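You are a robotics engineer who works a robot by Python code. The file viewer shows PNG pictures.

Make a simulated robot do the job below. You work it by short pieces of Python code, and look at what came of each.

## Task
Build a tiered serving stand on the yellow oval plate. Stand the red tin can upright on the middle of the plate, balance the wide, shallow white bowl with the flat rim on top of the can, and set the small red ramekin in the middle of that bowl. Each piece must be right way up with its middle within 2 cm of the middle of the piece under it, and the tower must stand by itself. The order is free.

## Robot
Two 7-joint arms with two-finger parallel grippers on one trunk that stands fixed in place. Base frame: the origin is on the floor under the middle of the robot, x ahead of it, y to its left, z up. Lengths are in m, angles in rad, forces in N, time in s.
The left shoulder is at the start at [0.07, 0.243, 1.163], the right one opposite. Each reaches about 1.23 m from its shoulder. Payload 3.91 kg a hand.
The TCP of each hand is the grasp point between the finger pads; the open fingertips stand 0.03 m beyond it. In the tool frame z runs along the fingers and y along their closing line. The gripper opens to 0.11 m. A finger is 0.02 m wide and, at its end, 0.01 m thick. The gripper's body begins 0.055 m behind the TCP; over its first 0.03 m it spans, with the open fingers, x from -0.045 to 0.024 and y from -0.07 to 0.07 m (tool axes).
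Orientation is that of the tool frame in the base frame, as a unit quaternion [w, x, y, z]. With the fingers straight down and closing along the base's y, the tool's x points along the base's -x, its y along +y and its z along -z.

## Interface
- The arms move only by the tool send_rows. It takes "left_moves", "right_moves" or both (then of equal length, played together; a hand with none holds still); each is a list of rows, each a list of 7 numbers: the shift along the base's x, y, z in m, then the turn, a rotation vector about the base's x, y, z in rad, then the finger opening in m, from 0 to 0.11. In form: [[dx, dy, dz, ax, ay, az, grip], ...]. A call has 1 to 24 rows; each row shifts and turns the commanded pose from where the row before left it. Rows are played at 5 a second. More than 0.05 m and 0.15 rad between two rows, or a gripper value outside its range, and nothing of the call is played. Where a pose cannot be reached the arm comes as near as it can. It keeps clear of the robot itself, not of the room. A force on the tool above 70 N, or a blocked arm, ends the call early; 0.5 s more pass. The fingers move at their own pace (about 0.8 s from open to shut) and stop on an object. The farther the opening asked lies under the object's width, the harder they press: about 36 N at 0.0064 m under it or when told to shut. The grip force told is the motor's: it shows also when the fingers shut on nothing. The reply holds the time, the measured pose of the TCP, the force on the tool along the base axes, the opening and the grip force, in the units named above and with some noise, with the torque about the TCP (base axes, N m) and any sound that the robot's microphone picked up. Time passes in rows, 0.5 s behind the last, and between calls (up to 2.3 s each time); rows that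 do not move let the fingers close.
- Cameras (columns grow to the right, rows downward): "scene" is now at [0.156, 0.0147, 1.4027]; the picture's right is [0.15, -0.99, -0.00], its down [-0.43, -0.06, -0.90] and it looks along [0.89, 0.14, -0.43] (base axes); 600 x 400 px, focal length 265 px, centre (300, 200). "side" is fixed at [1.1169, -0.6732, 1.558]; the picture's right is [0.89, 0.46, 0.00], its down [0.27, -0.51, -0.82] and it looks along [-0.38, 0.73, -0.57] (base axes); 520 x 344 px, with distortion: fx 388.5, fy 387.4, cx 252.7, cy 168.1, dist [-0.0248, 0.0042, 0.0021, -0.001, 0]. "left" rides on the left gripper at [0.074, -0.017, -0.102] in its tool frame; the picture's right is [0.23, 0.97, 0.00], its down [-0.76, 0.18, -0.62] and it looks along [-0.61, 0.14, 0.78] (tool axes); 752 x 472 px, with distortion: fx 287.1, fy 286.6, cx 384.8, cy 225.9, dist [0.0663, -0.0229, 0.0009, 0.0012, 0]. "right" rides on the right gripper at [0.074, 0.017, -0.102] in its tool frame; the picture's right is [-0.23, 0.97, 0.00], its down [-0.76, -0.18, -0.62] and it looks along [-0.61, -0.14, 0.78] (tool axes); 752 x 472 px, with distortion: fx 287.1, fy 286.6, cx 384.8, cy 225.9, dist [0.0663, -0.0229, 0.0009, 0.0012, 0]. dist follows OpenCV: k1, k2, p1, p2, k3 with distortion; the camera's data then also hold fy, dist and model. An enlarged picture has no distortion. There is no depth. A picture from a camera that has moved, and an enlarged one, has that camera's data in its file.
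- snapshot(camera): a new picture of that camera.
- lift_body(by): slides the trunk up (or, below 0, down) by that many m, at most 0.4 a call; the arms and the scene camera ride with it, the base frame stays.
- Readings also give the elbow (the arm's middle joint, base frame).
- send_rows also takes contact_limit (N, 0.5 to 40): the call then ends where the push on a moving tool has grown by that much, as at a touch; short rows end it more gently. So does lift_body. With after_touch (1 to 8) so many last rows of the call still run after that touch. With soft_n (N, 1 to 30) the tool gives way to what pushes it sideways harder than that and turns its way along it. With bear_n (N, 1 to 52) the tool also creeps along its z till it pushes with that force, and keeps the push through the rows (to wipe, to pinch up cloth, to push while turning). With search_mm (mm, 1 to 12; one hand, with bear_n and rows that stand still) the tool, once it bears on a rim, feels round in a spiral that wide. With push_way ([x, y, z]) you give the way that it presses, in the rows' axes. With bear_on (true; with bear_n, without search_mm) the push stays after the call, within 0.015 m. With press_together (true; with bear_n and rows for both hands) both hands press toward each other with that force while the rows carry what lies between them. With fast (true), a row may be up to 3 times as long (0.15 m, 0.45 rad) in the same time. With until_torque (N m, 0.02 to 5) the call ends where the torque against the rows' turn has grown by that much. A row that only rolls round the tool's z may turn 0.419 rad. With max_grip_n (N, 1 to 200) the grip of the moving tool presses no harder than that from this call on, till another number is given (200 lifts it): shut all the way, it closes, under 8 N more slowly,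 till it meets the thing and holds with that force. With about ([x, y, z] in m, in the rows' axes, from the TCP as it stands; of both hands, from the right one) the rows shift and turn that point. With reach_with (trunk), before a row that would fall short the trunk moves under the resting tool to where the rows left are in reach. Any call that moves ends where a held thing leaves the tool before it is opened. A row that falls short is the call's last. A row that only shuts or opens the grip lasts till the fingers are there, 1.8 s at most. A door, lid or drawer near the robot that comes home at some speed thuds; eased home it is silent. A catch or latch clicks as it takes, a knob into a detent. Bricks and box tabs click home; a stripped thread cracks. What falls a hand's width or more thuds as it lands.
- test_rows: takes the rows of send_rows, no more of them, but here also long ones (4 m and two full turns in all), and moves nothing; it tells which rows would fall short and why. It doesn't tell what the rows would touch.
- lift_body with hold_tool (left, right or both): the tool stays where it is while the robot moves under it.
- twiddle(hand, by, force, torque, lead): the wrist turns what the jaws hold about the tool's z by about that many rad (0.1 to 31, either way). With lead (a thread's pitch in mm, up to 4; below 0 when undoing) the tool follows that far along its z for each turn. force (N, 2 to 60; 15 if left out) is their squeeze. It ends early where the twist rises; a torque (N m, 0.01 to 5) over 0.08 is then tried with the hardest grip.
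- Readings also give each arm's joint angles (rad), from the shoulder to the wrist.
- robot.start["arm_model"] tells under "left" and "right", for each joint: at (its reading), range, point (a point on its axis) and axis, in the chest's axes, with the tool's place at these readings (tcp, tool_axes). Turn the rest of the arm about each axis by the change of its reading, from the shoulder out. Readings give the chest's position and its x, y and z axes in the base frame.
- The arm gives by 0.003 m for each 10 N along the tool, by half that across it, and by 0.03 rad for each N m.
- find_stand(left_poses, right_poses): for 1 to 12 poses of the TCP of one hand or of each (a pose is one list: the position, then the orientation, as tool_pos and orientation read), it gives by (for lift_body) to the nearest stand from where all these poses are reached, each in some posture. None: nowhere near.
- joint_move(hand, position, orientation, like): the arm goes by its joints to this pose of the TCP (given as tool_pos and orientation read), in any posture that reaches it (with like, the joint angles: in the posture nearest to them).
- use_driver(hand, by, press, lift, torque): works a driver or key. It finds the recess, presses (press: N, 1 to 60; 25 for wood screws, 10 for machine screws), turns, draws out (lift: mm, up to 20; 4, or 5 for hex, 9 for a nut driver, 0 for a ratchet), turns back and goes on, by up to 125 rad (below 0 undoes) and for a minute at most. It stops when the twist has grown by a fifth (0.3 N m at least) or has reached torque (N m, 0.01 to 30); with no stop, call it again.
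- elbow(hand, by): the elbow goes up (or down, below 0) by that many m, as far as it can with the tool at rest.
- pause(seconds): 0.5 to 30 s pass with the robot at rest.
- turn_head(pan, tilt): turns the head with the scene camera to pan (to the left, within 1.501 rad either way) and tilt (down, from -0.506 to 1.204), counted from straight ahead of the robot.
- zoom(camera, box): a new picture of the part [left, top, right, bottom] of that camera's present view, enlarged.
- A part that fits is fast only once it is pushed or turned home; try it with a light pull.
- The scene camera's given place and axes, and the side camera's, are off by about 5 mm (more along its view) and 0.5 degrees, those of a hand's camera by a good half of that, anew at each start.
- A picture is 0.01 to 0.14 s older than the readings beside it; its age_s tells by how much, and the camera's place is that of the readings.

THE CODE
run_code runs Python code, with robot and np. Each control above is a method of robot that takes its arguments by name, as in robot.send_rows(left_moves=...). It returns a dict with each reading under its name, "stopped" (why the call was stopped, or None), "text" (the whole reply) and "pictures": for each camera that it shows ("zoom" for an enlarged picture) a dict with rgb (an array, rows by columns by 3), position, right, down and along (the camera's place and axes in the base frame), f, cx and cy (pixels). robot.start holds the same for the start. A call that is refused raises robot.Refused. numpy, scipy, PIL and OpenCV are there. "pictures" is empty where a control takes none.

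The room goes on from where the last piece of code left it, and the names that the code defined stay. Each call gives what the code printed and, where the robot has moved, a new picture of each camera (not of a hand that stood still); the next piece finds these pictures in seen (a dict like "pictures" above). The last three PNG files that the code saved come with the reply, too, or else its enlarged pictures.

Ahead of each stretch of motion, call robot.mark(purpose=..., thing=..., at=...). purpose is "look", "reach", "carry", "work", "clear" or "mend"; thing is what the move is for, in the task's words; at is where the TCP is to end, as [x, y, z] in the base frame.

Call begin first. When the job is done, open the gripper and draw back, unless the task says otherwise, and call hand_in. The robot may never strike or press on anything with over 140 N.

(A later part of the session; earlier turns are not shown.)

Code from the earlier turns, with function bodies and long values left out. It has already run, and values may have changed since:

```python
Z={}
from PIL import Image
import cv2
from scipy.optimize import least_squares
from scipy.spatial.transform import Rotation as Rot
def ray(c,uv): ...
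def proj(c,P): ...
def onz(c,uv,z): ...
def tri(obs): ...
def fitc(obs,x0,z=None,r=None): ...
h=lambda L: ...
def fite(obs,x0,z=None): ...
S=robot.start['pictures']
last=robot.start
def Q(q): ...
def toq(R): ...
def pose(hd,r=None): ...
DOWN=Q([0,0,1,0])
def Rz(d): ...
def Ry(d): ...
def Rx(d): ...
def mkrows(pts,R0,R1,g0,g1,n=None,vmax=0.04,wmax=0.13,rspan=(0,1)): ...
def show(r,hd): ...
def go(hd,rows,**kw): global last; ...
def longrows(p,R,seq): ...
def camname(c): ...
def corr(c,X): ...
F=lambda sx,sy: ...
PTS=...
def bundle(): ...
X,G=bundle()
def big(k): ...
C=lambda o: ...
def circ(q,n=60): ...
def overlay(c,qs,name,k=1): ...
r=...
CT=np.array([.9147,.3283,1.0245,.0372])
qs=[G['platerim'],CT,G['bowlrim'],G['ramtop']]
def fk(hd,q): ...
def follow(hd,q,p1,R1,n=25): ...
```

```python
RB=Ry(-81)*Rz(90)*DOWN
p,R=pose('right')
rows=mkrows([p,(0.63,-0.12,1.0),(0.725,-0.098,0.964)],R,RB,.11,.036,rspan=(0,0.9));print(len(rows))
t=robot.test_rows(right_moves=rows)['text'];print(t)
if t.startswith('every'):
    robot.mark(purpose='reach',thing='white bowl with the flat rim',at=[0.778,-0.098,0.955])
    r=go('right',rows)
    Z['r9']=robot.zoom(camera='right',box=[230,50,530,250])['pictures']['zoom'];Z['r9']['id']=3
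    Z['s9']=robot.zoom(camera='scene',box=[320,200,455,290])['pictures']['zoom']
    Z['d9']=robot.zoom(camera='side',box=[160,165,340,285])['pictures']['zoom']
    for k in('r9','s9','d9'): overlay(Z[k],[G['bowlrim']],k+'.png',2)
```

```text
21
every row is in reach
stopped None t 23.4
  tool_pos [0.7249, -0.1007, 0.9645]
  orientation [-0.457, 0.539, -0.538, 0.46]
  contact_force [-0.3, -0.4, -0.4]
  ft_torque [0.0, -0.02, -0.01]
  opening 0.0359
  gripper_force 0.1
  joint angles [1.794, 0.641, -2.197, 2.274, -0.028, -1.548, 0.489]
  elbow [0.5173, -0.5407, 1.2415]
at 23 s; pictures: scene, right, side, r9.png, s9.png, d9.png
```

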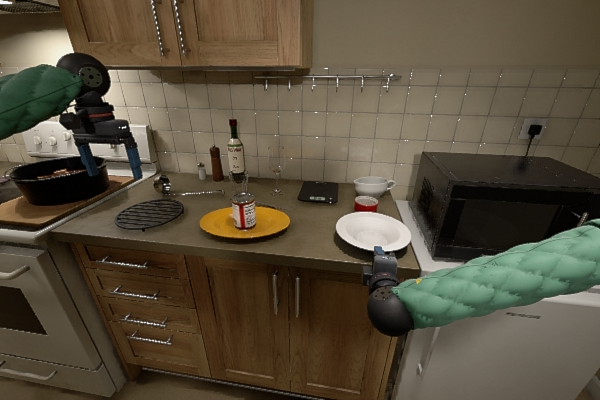

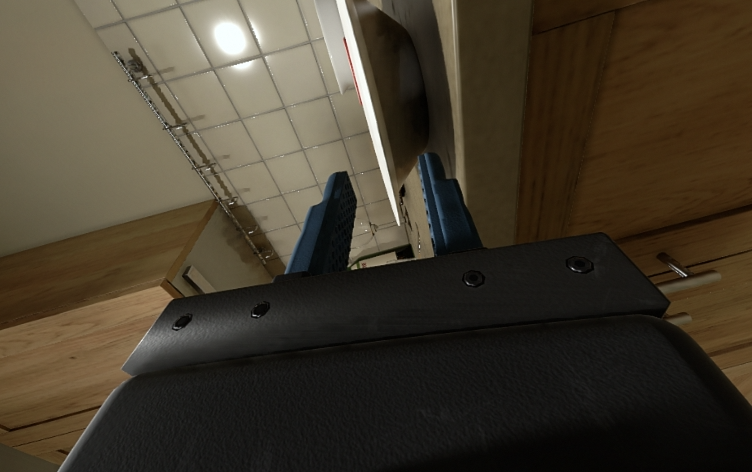

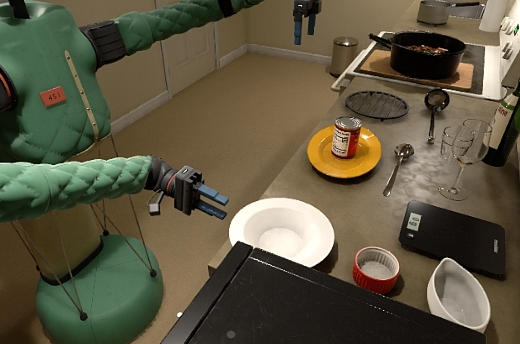

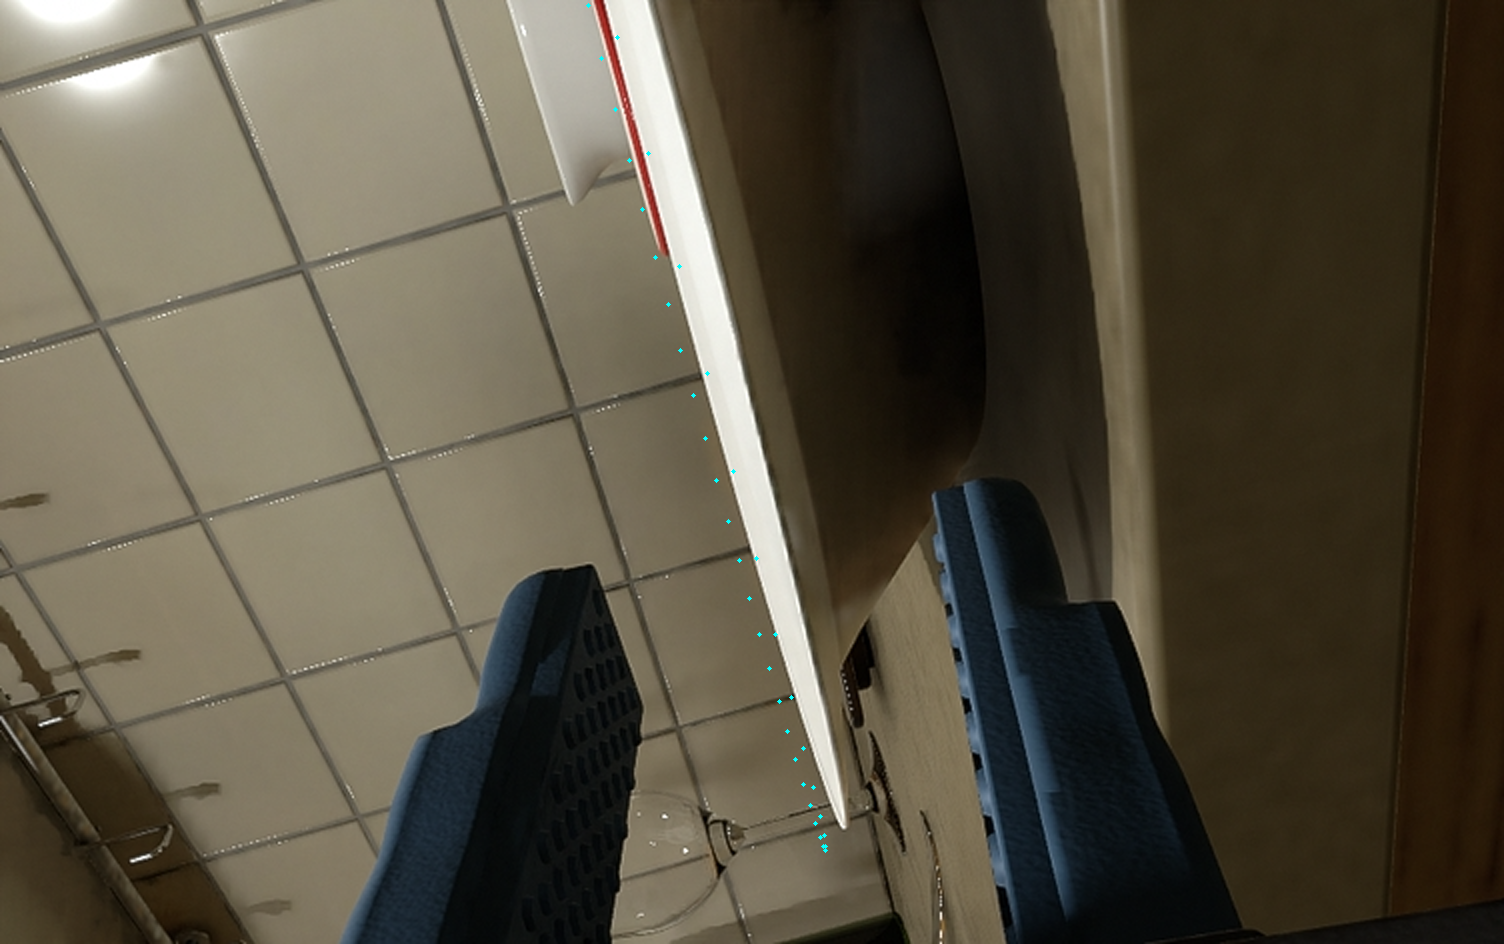

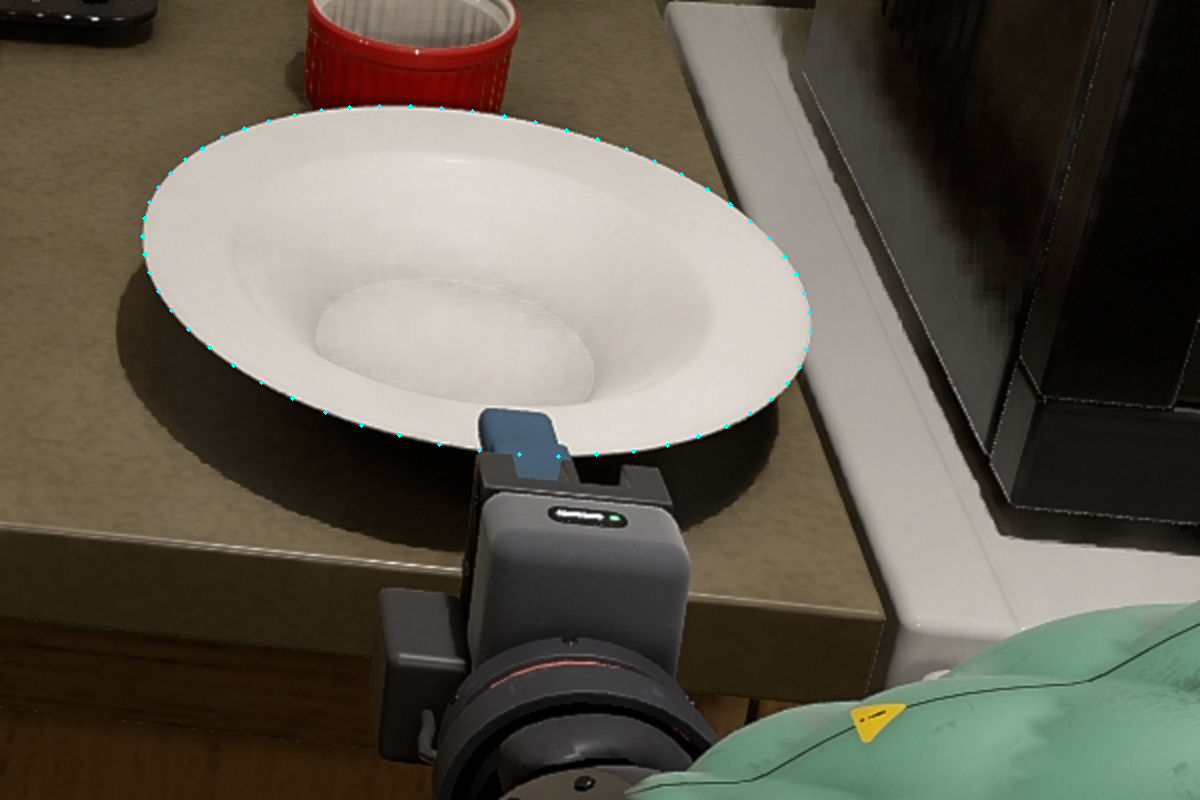

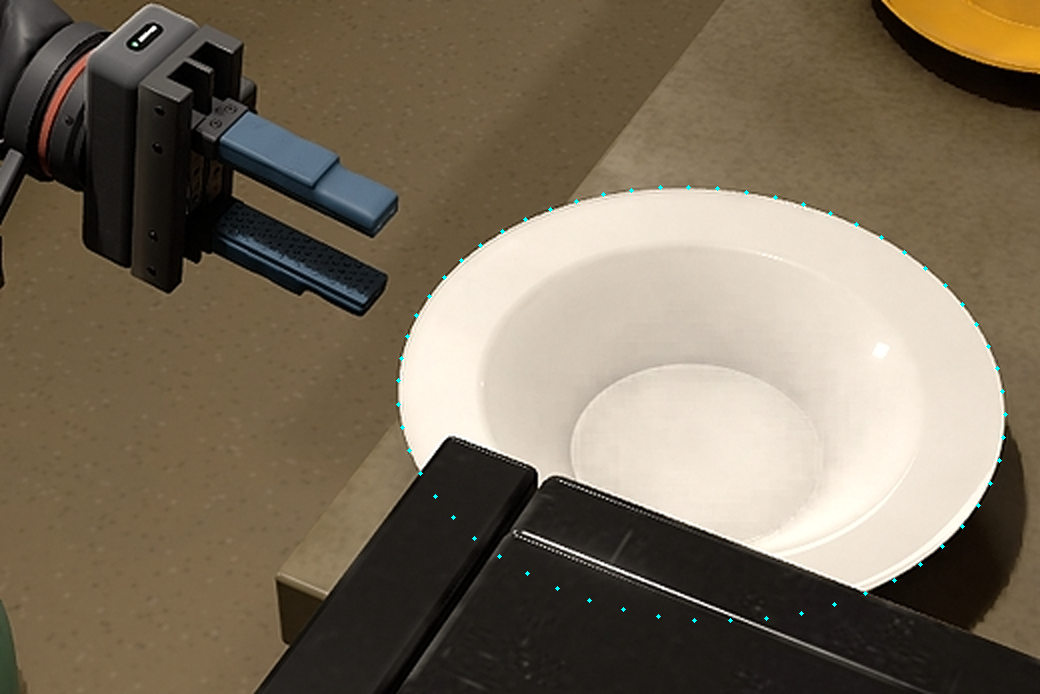

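```python
rr=robot.zoom(camera='right',box=[345,130,465,235]);Z['r10']=rr['pictures']['zoom'];Z['r10']['id']=3
print([k for k in rr.keys()])
p,R=pose('right');F=lambda sx,sy:p+R.apply([sx*.01,sy*.018,.03])
print(R.inv().apply(Z['r9']['position']-p))
NP=[(Z['r9'],F(1,-1),h((594,566))),(Z['r9'],F(-1,-1),h((642,712))),(Z['r9'],F(1,1),h((932,494))),
(Z['d9'],F(1,-1),h((374,237))),(Z['d9'],F(-1,-1),h((398,210))),(Z['d9'],F(1,1),h((364,302))),(Z['d9'],F(-1,1),h((388,275)))]
for c,P,uv in NP: print(np.round(proj(corr(c,X),P)[0]),np.round(proj(c,P)[0]),uv)
p0,R0=pose('right',robot.start);F0=lambda sx,sy:p0+R0.apply([sx*.01,sy*.055,.03])
S['right']['id']=3
NP2=[(Z['r1'],F0(1,1),(175,68)),(Z['r1'],F0(-1,1),(175,147)),(S['right'],F0(1,-1),(281,184)),(S['right'],F0(-1,-1),(296,214))]
for c,P,uv in NP2: print(np.round(proj(corr(c,X),P)[0]),np.round(proj(c,P)[0]),uv)
im=Z['r10']['rgb'];im=(255*(im/255.)**0.6).astype('uint8');Image.fromarray(im).resize((1504,944),Image.LANCZOS).save('r10.png')
```

```text
['stopped', 'text', '4.51 times; it has an f, cx and cy of its own', 'pictures']
[ 0.07367106  0.01789686 -0.10324411]
[279. 275.] [293. 283.] [297. 283.]
[307. 352.] [320. 358.] [321. 356.]
[446. 239.] [458. 248.] [466. 247.]
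[184. 124.] [194. 127.] [187.  118.5]
[196. 109.] [207. 113.] [199. 105.]
[179. 156.] [189. 159.] [182. 151.]
[192. 141.] [202. 144.] [194.  137.5]
[165.  66.] [175.  74.] (175, 68)
[165. 154.] [175. 160.] (175, 147)
[274. 184.] [280. 187.] (281, 184)
[290. 214.] [296. 217.] (296, 214)
at 23 s; pictures: r10.png
```

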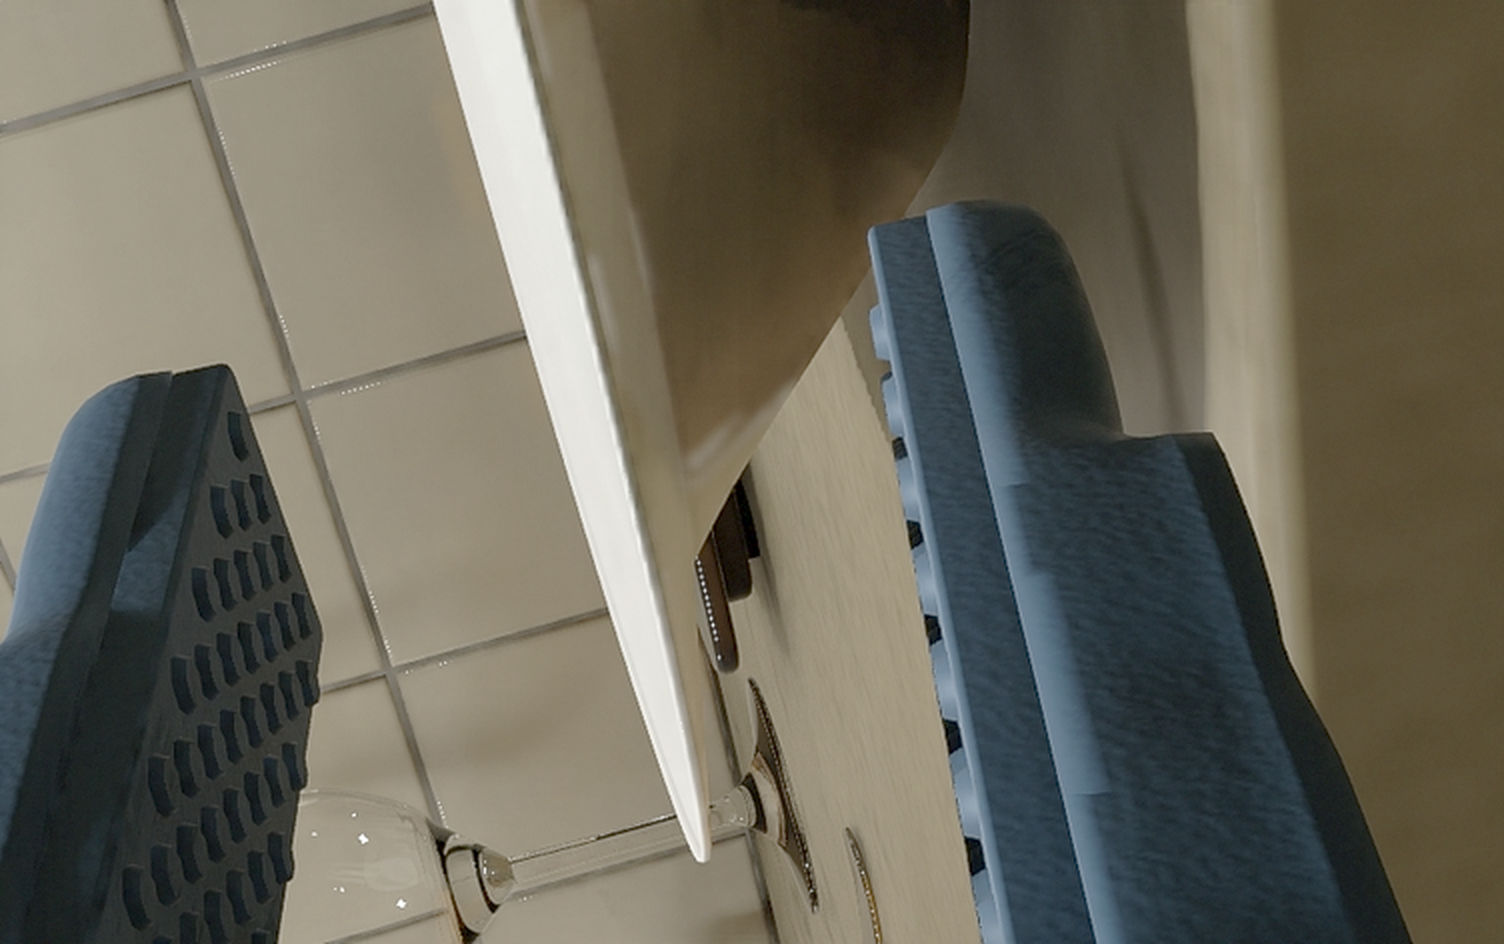

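```python
def toolpose(c,hd):
    c0=S[hd];p0,R0=pose(hd,robot.start)
    M0=np.array([c0['right'],c0['down'],c0['along']]).T;M=np.array([c['right'],c['down'],c['along']]).T
    dR=Rot.from_matrix(M@M0.T)
    return c['position']-dR.apply(c0['position']-p0),dR*R0
p,R=toolpose(Z['r9'],'right');print(p)
F=lambda sx,sy:p+R.apply([sx*.01,sy*.0185,.03])
NP=[(Z['r9'],F(1,-1),h((594,566))),(Z['r9'],F(-1,-1),h((642,712))),(Z['r9'],F(1,1),h((932,494))),
(Z['d9'],F(1,-1),h((374,237))),(Z['d9'],F(-1,-1),h((398,210))),(Z['d9'],F(1,1),h((364,302))),(Z['d9'],F(-1,1),h((388,275)))]
Xold=X.copy();PTS+=NP+NP2
X,G=bundle()
def prof(c,uv,ctr):
    d=ray(c,uv);o=c['position'];t=((ctr[:2]-o[:2])@d[:,:2].T)/(d[:,:2]**2).sum(1);P=o+d*t[:,None]
    return np.round(np.c_[np.linalg.norm(P[:,:2]-ctr[:2],axis=1),P[:,2]],4)
def oncyl(c,uv,ctr,rad,far=False):
    d=ray(c,uv);o=c['position'];w=o[:2]-ctr[:2];a=(d[:,:2]**2).sum(1);b=d[:,:2]@w;t=(-b+(1 if far else -1)*np.sqrt(b*b-a*(w@w-rad*rad)))/a
    return np.round(o+d*t[:,None],4)
c=corr(Z['r10'],X);B=G['bowlrim']
print(prof(c,h([(703,862),(711,850),(707,700),(698,620),(696,556),(750,460),(838,318),(905,215),(945,145)]),B))
print('near edge',oncyl(c,h([(520,0),(570,230),(630,460)]),B,B[3]))
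print('far edge',oncyl(c,h([(433,0),(526,335),(607,612)]),B,B[3],True))
for rad in(.083,.088):print('junction',oncyl(c,h([(590,0),(630,220),(680,440)]),B,rad))
```

```text
[ 0.72410644 -0.09965036  0.96382538]
cantop [0.9338 0.1047 1.019  0.0375]
canbot [0.9339 0.1049 0.9099 0.0368]
bowlrim [ 0.8951 -0.0997  0.9555  0.1144]
bowlin [ 0.8958 -0.0996  0.9511  0.0837]
bowlfloor [ 0.8954 -0.1     0.9167  0.0488]
ramtop [ 1.1024 -0.0945  0.9556  0.0446]
platerim [0.9149 0.3288 0.9355 0.1079 0.1568 0.0983]
platefloor [0.9151 0.3289 0.9155 0.0604 0.0898 0.119 ]
[[-0.0017 -0.     -0.0009 -0.0032 -0.0006 -0.0063]
 [-0.0009 -0.0013 -0.0033 -0.0068  0.0085 -0.0005]
 [ 0.0024  0.0024  0.0011  0.0021 -0.0025 -0.0017]
 [ 0.0005  0.0021 -0.0002  0.0041 -0.0029 -0.0054]] 0.8414556759429591
[[0.1119 0.9548]
 [0.1109 0.9537]
 [0.096  0.9498]
 [0.0877 0.9483]
 [0.0812 0.9467]
 [0.073  0.9384]
 [0.0612 0.9253]
 [0.0527 0.9156]
 [0.0468 0.9096]]
near edge [[ 0.7819 -0.1164  0.9548]
 [ 0.7807 -0.1011  0.9552]
 [ 0.782  -0.0825  0.9549]]
far edge [[ 0.9962 -0.0462  0.9555]
 [ 0.9625 -0.0073  0.9555]
 [ 0.9162  0.0127  0.9555]]
junction [[ 0.8122 -0.1045  0.948 ]
 [ 0.8132 -0.0862  0.9487]
 [ 0.8215 -0.0613  0.948 ]]
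junction [[ 0.8073 -0.1063  0.9484]
 [ 0.8078 -0.0886  0.9491]
 [ 0.8141 -0.0654  0.9486]]
at 23 s; pictures: none, as the robot has not moved
```

```python
RB2=Ry(-79)*Rz(90)*DOWN
robot.mark(purpose='reach',thing='white bowl with the flat rim',at=[0.780,-0.0998,0.9553])
ps=np.array([0.7245,-0.0997,0.964])
r=go('right',mkrows([ps,(0.780,-0.0998,0.9556)],RB,RB2,.036,.024,n=5))
Z['r11']=robot.zoom(camera='right',box=[230,50,530,250])['pictures']['zoom'];Z['r11']['id']=3
Z['s11']=robot.zoom(camera='scene',box=[320,200,455,290])['pictures']['zoom']
Z['d11']=robot.zoom(camera='side',box=[160,165,340,285])['pictures']['zoom']
for k in('r11','s11','d11'): overlay(Z[k],[G['bowlrim']],k+'.png',1 if k=='r11' else 2)
print(toolpose(Z['r11'],'right')[0])
```

```text
stopped None t 25.0
  tool_pos [0.7803, -0.0994, 0.9562]
  orientation [-0.447, 0.546, -0.545, 0.452]
  contact_force [0.5, 0.7, -0.3]
  ft_torque [-0.02, 0.02, 0.02]
  opening 0.0248
  gripper_force 0.0
  joint angles [1.794, 0.623, -2.189, 2.157, 0.014, -1.431, 0.487]
  elbow [0.5197, -0.5349, 1.2398]
[ 0.77938143 -0.09908796  0.95540426]
at 25 s; pictures: scene, right, side, r11.png, s11.png, d11.png
```

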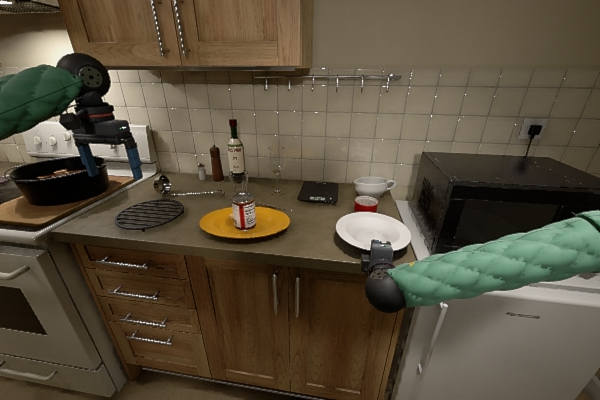

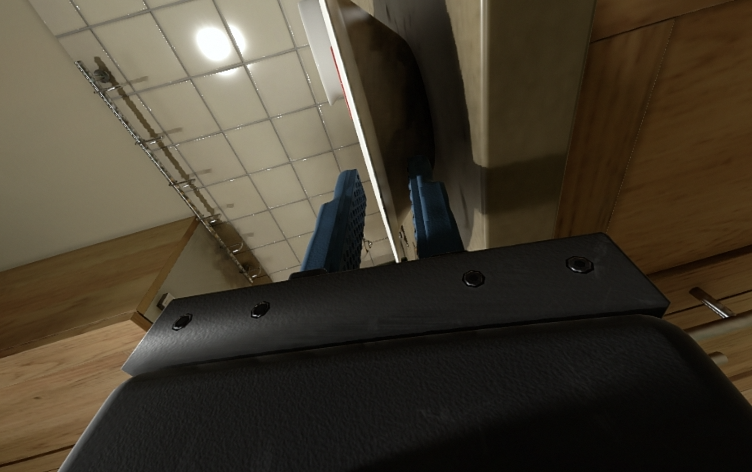

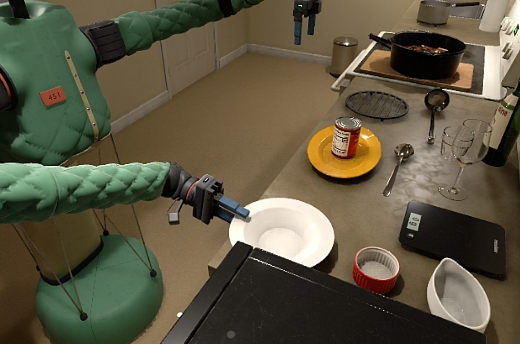

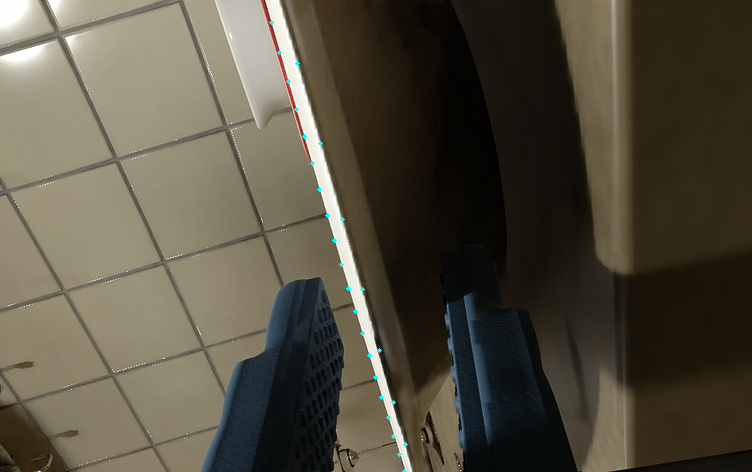

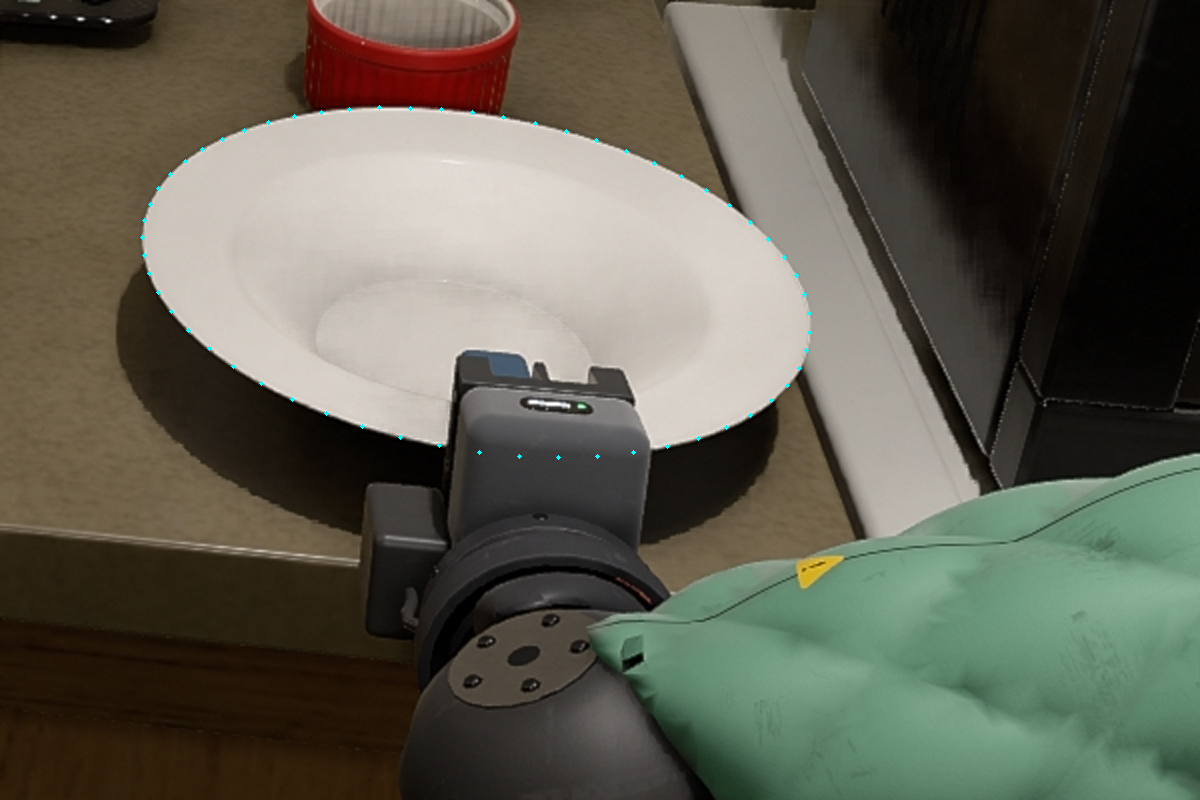

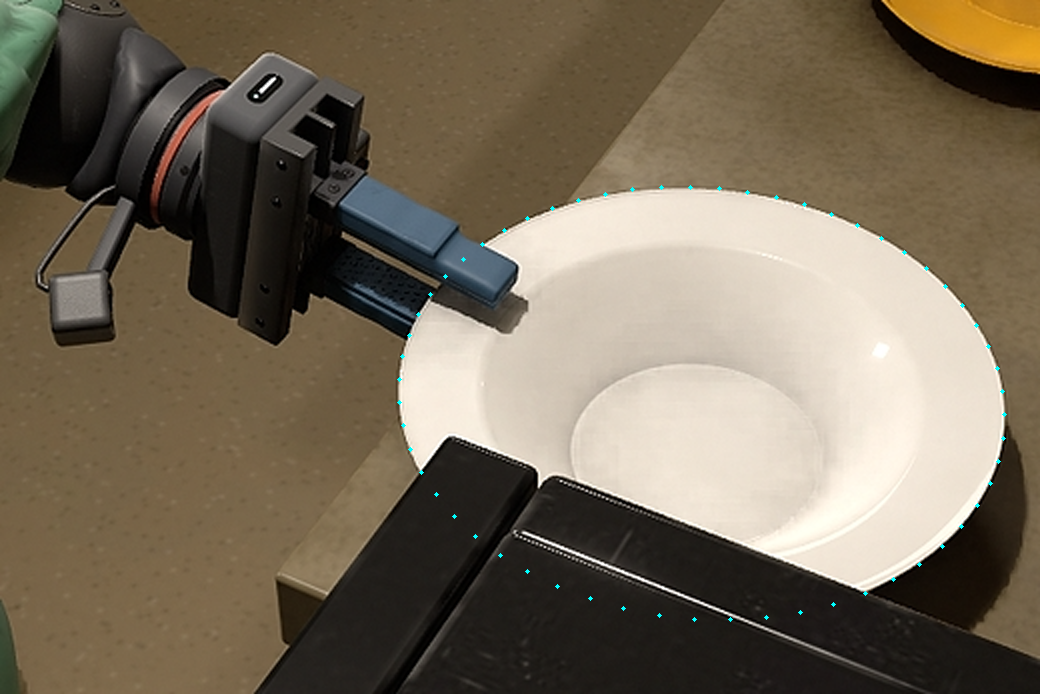

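```python
r=go('right',[[0,0,0,0,0,0,0.0]])
pg,Rg=pose('right')
if r['right_gripper_force']>15 and r['right_opening']>0.0003:
    robot.mark(purpose='carry',thing='white bowl with the flat rim',at=[0.81,0.28,1.07])
    r=go('right',[[0,0,0.004,0,0,0,0],[0,0,0.008,0,0,0,0],[0,0.001,0.012,0,0,0,0],[0,0.002,0.012,0,0,0,0],[0,0.002,0.008,0,0,0,0]])
Z['r12']=robot.zoom(camera='right',box=[230,50,530,250])['pictures']['zoom'];Z['r12']['id']=3
Z['s12']=robot.zoom(camera='scene',box=[315,185,450,275])['pictures']['zoom']
Z['d12']=robot.zoom(camera='side',box=[170,155,350,275])['pictures']['zoom']
p,R=toolpose(Z['r12'],'right');print(p)
q=G['bowlrim'].copy();q[:3]+=p-toolpose(Z['r11'],'right')[0]
for k in('r12','s12','d12'): overlay(Z[k],[q],k+'.png',2)
```

```text
stopped None t 25.6
  tool_pos [0.7798, -0.1009, 0.956]
  orientation [0.449, -0.544, 0.548, -0.45]
  contact_force [-0.3, -0.3, 0.1]
  ft_torque [0.02, -0.09, -0.01]
  opening 0.0032
  gripper_force 36.1
  joint angles [1.792, 0.627, -2.185, 2.157, 0.016, -1.428, 0.49]
  elbow [0.5215, -0.5362, 1.2436]
stopped None t 27.1
  tool_pos [0.7794, -0.0939, 1.0009]
  orientation [0.447, -0.546, 0.548, -0.449]
  contact_force [0.0, -1.3, -3.7]
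  ft_torque [0.0, 0.56, -0.01]
  opening 0.0035
  gripper_force 36.0
  joint angles [1.854, 0.632, -2.149, 2.182, 0.098, -1.421, 0.447]
  elbow [0.5115, -0.5386, 1.2692]
[ 0.77890546 -0.09188072  1.00049639]
at 27 s; pictures: scene, right, side, r12.png, s12.png, d12.png
```

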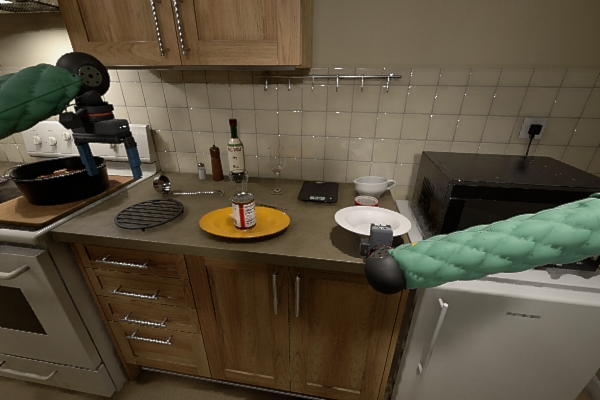

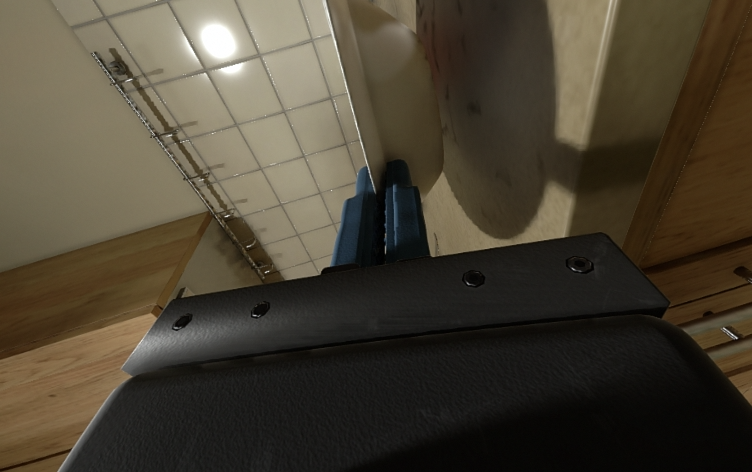

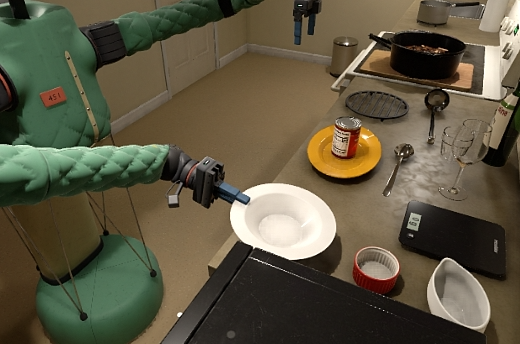

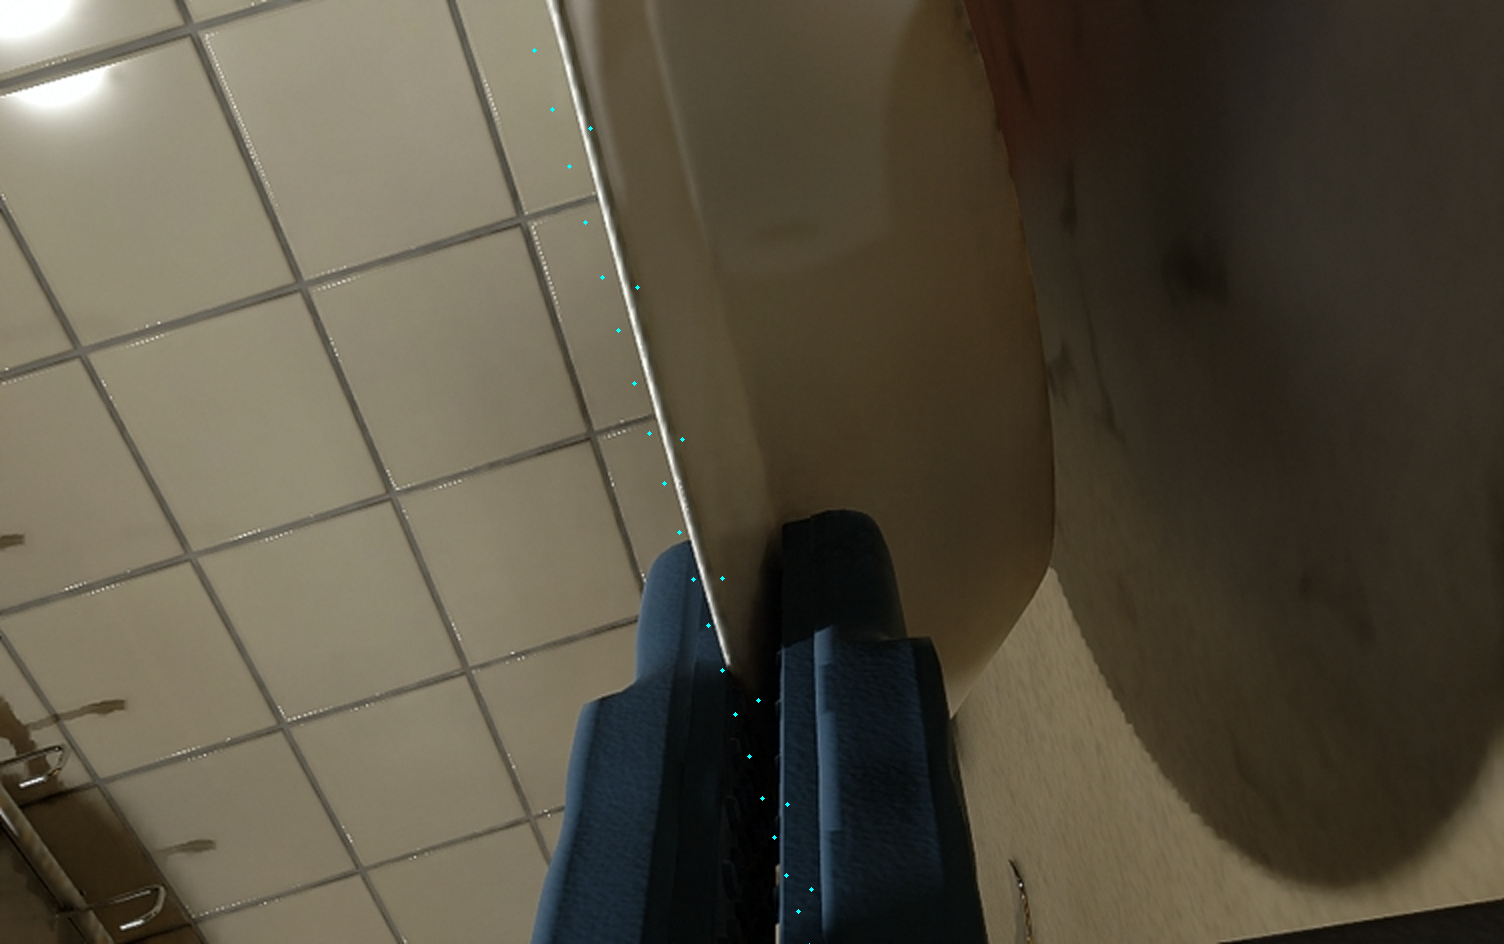

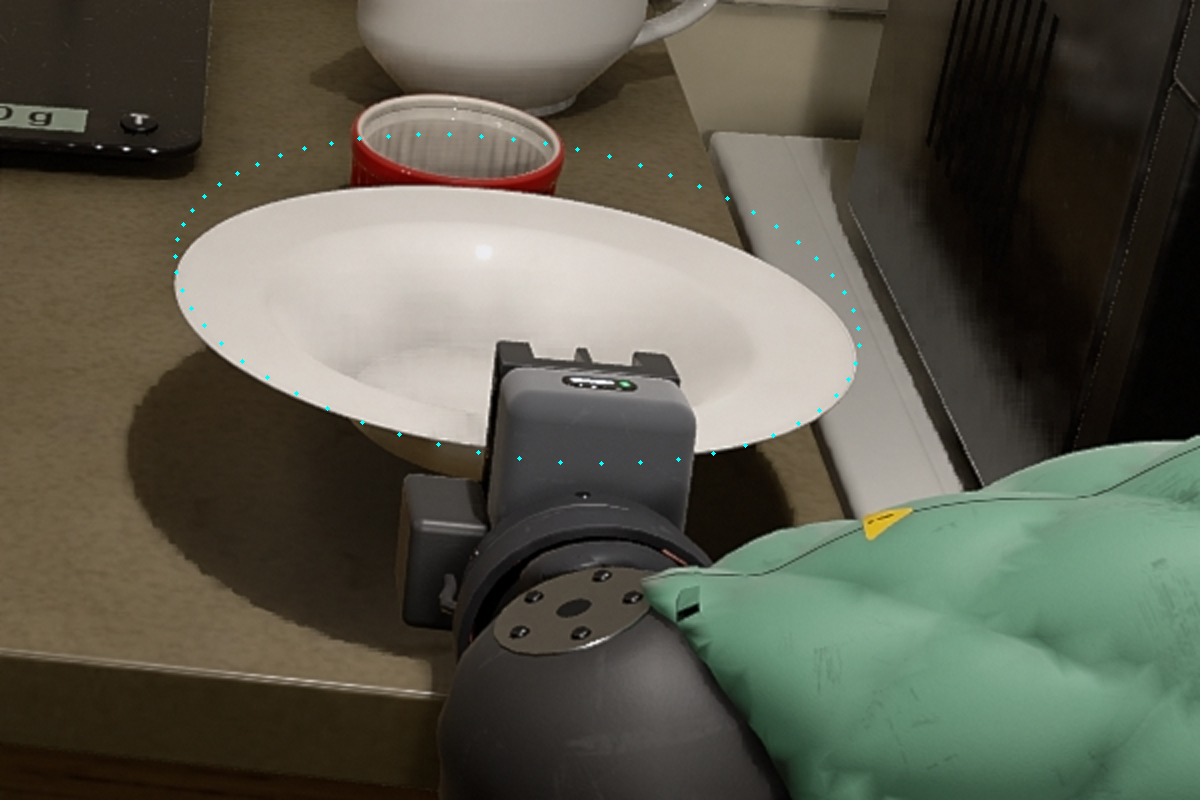

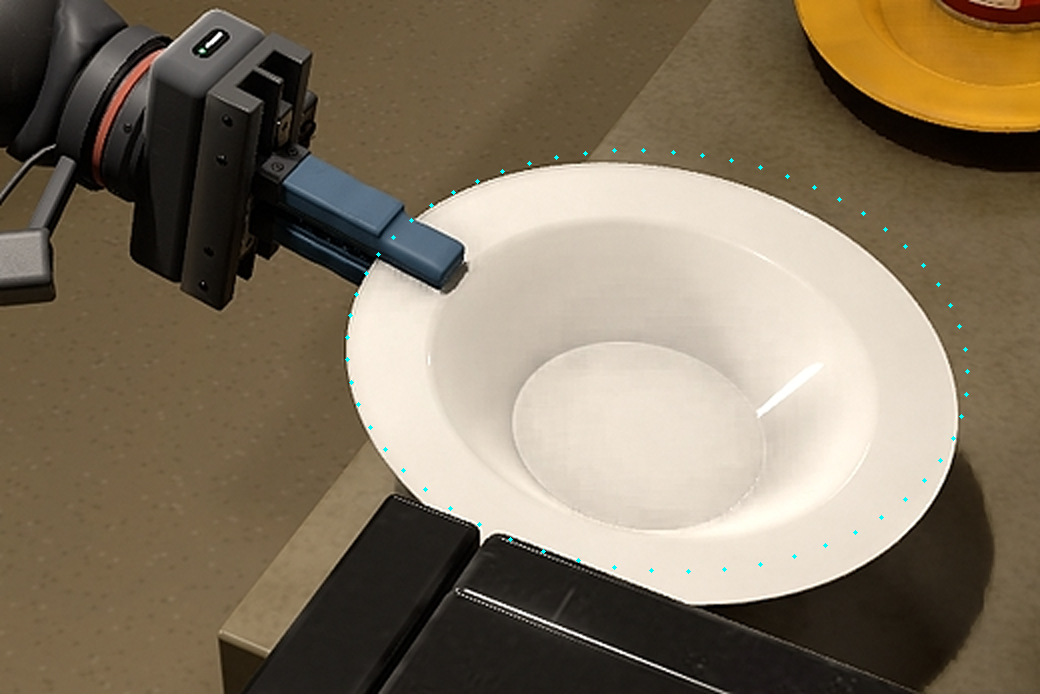

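```python
def tcirc(q,rad,n=90,dz=0):
    t=np.linspace(0,2*np.pi,n,endpoint=False);Rr=Rot.from_rotvec([q[3],q[4],0])
    return q[:3]+Rr.apply(np.c_[rad*np.cos(t),rad*np.sin(t),np.full(n,dz)])
def fitt(obs,q0,rad):
    def res(q):
        nrm=Rot.from_rotvec([q[3],q[4],0]).apply([0,0,1]);out=[]
        for c,uv in obs:
            c=corr(c,X);d=ray(c,uv);t=((q[:3]-c['position'])@nrm)/(d@nrm)
            out.append(np.linalg.norm(c['position']+d*t[:,None]-q[:3],axis=1)-rad)
        return np.concatenate(out)/.001
    s=least_squares(res,q0,x_scale=.01,loss='cauchy');return s.x,np.median(abs(s.fun))
from scipy.ndimage import map_coordinates
def edges(c,q,rad,w=8):
    cc=corr(c,X);uv=proj(cc,tcirc(q,rad));T=np.roll(uv,-1,0)-np.roll(uv,1,0);N=np.c_[T[:,1],-T[:,0]];N/=np.linalg.norm(N,axis=1,keepdims=True)
    N*=np.sign(((uv-uv.mean(0))*N).sum(1))[:,None];g=c['rgb'][:,:,2].astype(float);s=np.arange(-w,w+.01,.25);out=[]
    for u,n in zip(uv,N):
        P=u+s[:,None]*n;v=map_coordinates(g,[P[:,1],P[:,0]],order=1,mode='nearest');d=v[:-8]-v[8:];i=d.argmax()
        if d[i]>55 and v[i]>140: out.append(P[i+4])
    return np.array(out)
def ovt(c,q,rad,name,k=2,extra=[]):
    im=cv2.resize(np.ascontiguousarray(c['rgb']),None,fx=k,fy=k,interpolation=cv2.INTER_CUBIC)
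    for u,v in proj(corr(c,X),tcirc(q,rad))*k: cv2.circle(im,(int(u),int(v)),2,(0,255,255),-1)
    for e in extra:
        for u,v in proj(corr(c,X),circ(e))*k: cv2.circle(im,(int(u),int(v)),1,(0,255,0),-1)
    Image.fromarray(im).save(name)
o1=(Z['s12'],h([(174,283),(200,235),(300,195),(420,185),(560,197),(700,236),(810,294),(857,360),(820,413),(730,449),(430,436),(300,393),(210,342)]))
o2=(Z['d12'],h([(346,345),(480,185),(610,162),(760,191),(880,262),(958,410),(920,520),(830,584),(730,604),(400,478)]))
qb,e=fitt([o1,o2],[.89,-.092,.99,0,.1],.1144);print(np.round(qb,4),np.degrees(qb[3:]),e)
def bowlfit(cs,q):
    for w in(10,4): q,e=fitt([(c,edges(c,q,.1144,w)+.5) for c in cs],q,.1144)
    print('bowl',np.round(q[:3],4),'tilt deg',np.round(np.degrees(q[3:]),2),'res mm',round(e,2));return q
qb=bowlfit([Z['s12'],Z['d12']],qb)
print('on counter');bowlfit([Z['s11'],Z['d11']],np.r_[G['bowlrim'][:3],0,0])
Z['r13']=robot.zoom(camera='right',box=[230,50,530,250])['pictures']['zoom'];Z['r13']['id']=3
Z['s13']=robot.zoom(camera='scene',box=[315,185,450,275])['pictures']['zoom']
Z['d13']=robot.zoom(camera='side',box=[170,155,350,275])['pictures']['zoom']
print('now');qb=bowlfit([Z['s13'],Z['d13']],qb);print(toolpose(Z['r13'],'right')[0])
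ovt(Z['s13'],qb,.1144,'a.png');ovt(Z['d13'],qb,.1144,'b.png');ovt(Z['r13'],qb,.1144,'c.png')
```

```text
[ 8.952e-01 -9.340e-02  9.902e-01 -5.000e-04  1.042e-01] [-0.02655492  5.97071034] 0.5427805427617727
bowl [ 0.8948 -0.0931  0.9899] tilt deg [-0.33  5.84] res mm 0.34
on counter
bowl [ 0.8951 -0.0999  0.9554] tilt deg [ 0.01 -0.2 ] res mm 0.23
now
bowl [ 0.8948 -0.0931  0.9899] tilt deg [-0.33  5.86] res mm 0.32
[ 0.77890546 -0.09188072  1.00049639]
at 27 s; pictures: a.png, b.png, c.png
```

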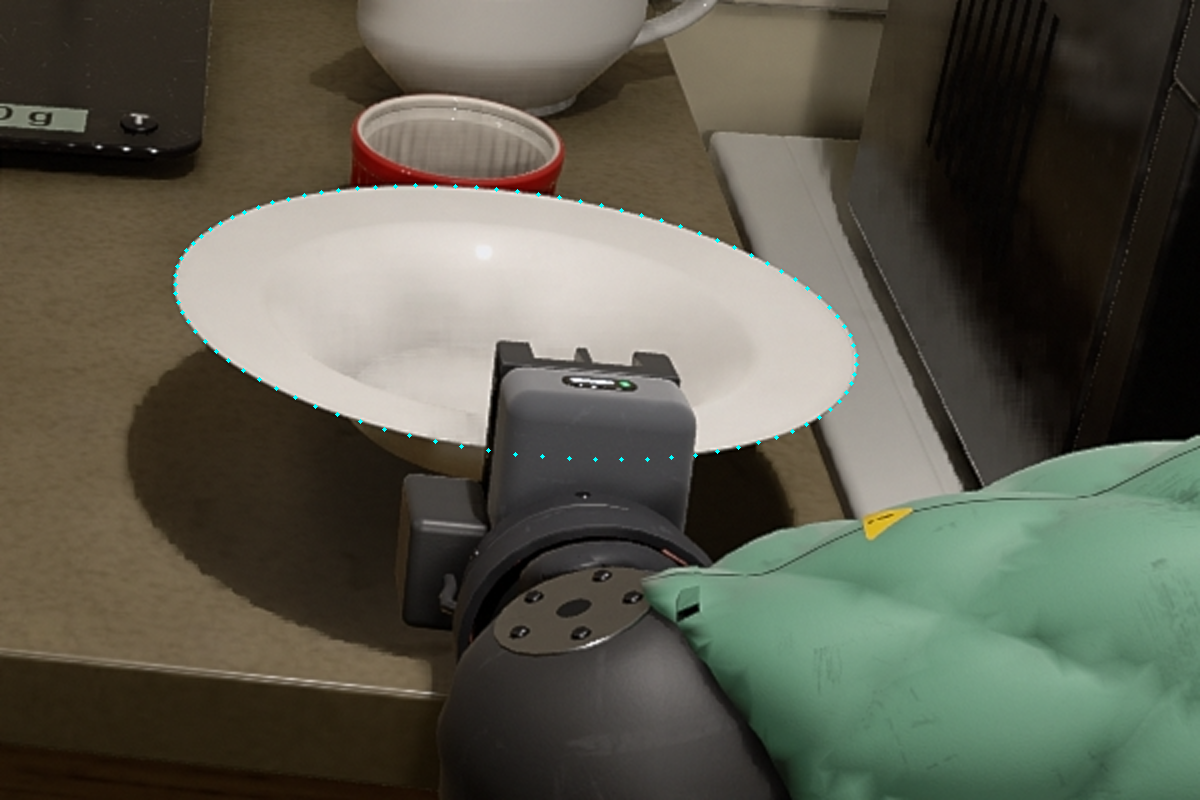

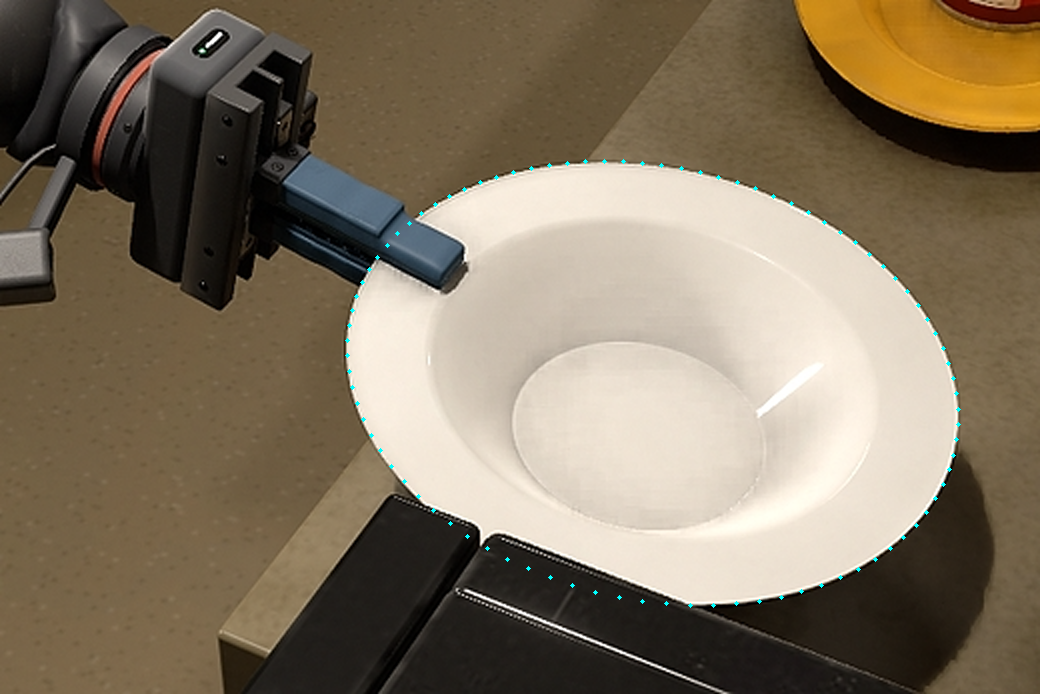

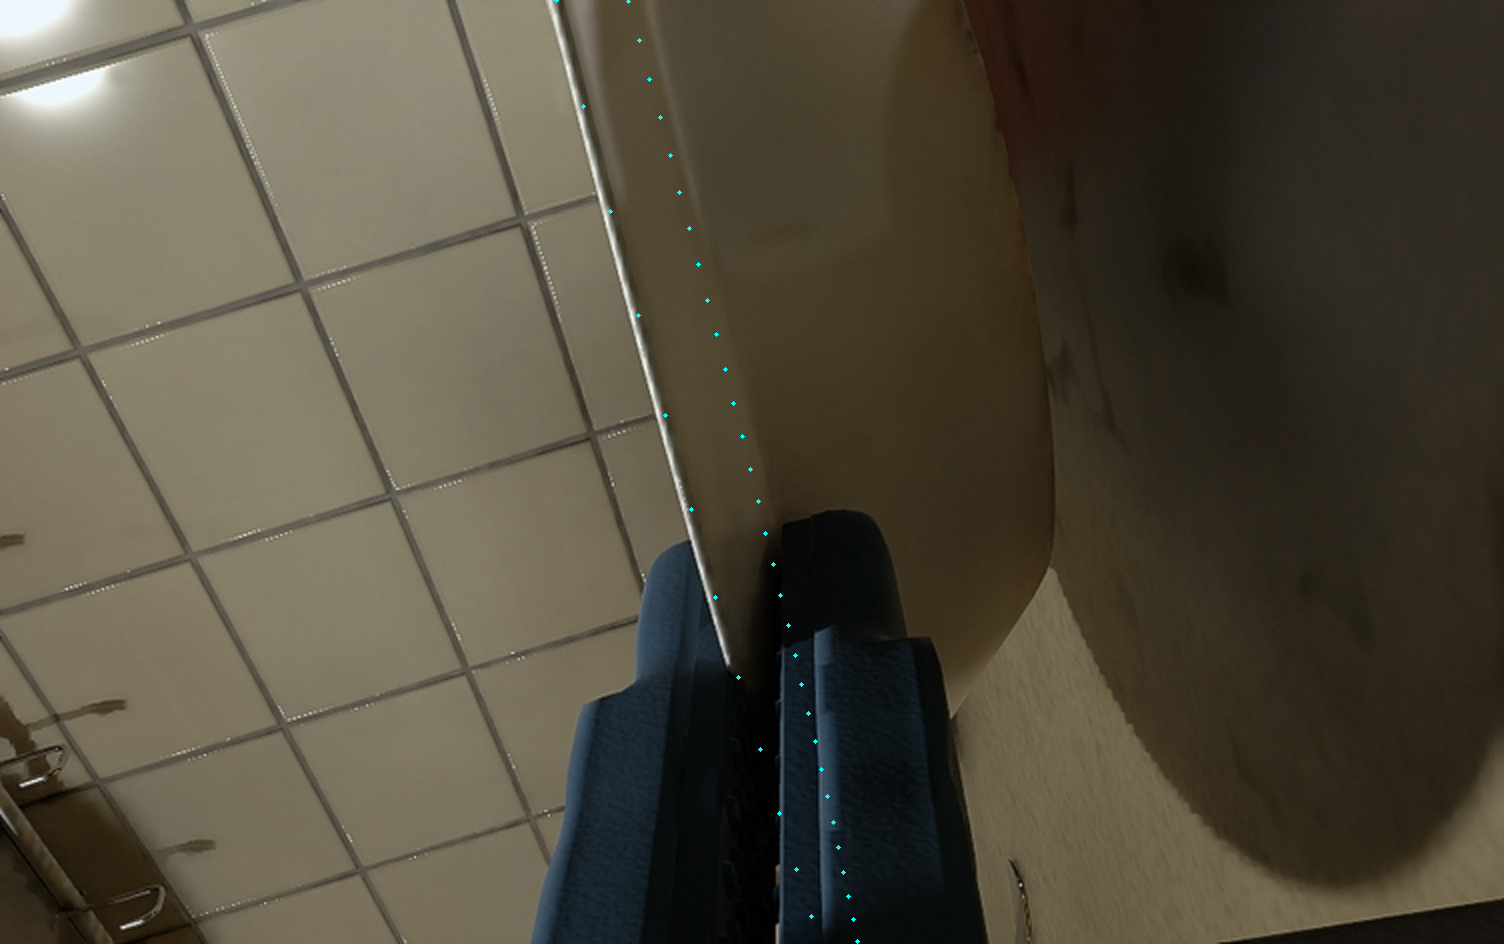

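```python
p=toolpose(Z['r13'],'right')[0];dR=Rz(22)*Ry(-5.3);RB3=dR*RB2
offb=dR.apply(qb[:3]-p);tgt=np.array([.9147,.3286,1.0245+.0456])-offb;print(tgt)
robot.mark(purpose='carry',thing='white bowl with the flat rim',at=[float(v) for v in tgt])
rows=mkrows([p,(0.782,-0.04,1.12),(tgt[0],tgt[1]-0.01,1.125),tgt+[0,0,0.02]],RB2,RB3,0,0,vmax=0.028,rspan=(0,.85));print(len(rows))
r=go('right',rows)
def look(n):
    Z['r'+n]=robot.zoom(camera='right',box=[280,20,640,246])['pictures']['zoom'];Z['r'+n]['id']=3
    Z['s'+n]=robot.zoom(camera='scene',box=[170,145,320,245])['pictures']['zoom']
    Z['d'+n]=robot.zoom(camera='side',box=[265,68,435,182])['pictures']['zoom']
look('14')
p=toolpose(Z['r14'],'right')[0];print(p)
qb=bowlfit([Z['s14'],Z['d14']],np.r_[p+offb,0,0])
CT=np.array([.9147,.3286,1.0245,.0375]);CB=np.array([.9147,.3286,.9155,.037])
for k,nm in(('s14','a'),('d14','b'),('r14','c')): ovt(Z[k],qb,.1144,nm+'.png',extra=[CT,CB,G['platerim']])
```

```text
[0.80636128 0.28612286 1.06990814]
19
stopped None t 31.4
  tool_pos [0.8066, 0.2846, 1.0893]
  orientation [-0.554, 0.616, -0.415, 0.376]
  contact_force [-0.2, -0.2, -5.1]
  ft_torque [-0.19, 0.54, 0.02]
  opening 0.0035
  gripper_force 36.2
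  joint angles [1.855, 0.091, -1.95, 1.778, 0.169, -1.199, 0.38]
  elbow [0.5941, -0.2567, 1.3013]
[0.80681684 0.28467637 1.08907237]
bowl [0.9148 0.3274 1.0894] tilt deg [-0.47 -0.19] res mm 0.55
at 31 s; pictures: scene, right, side, a.png, b.png, c.png
```

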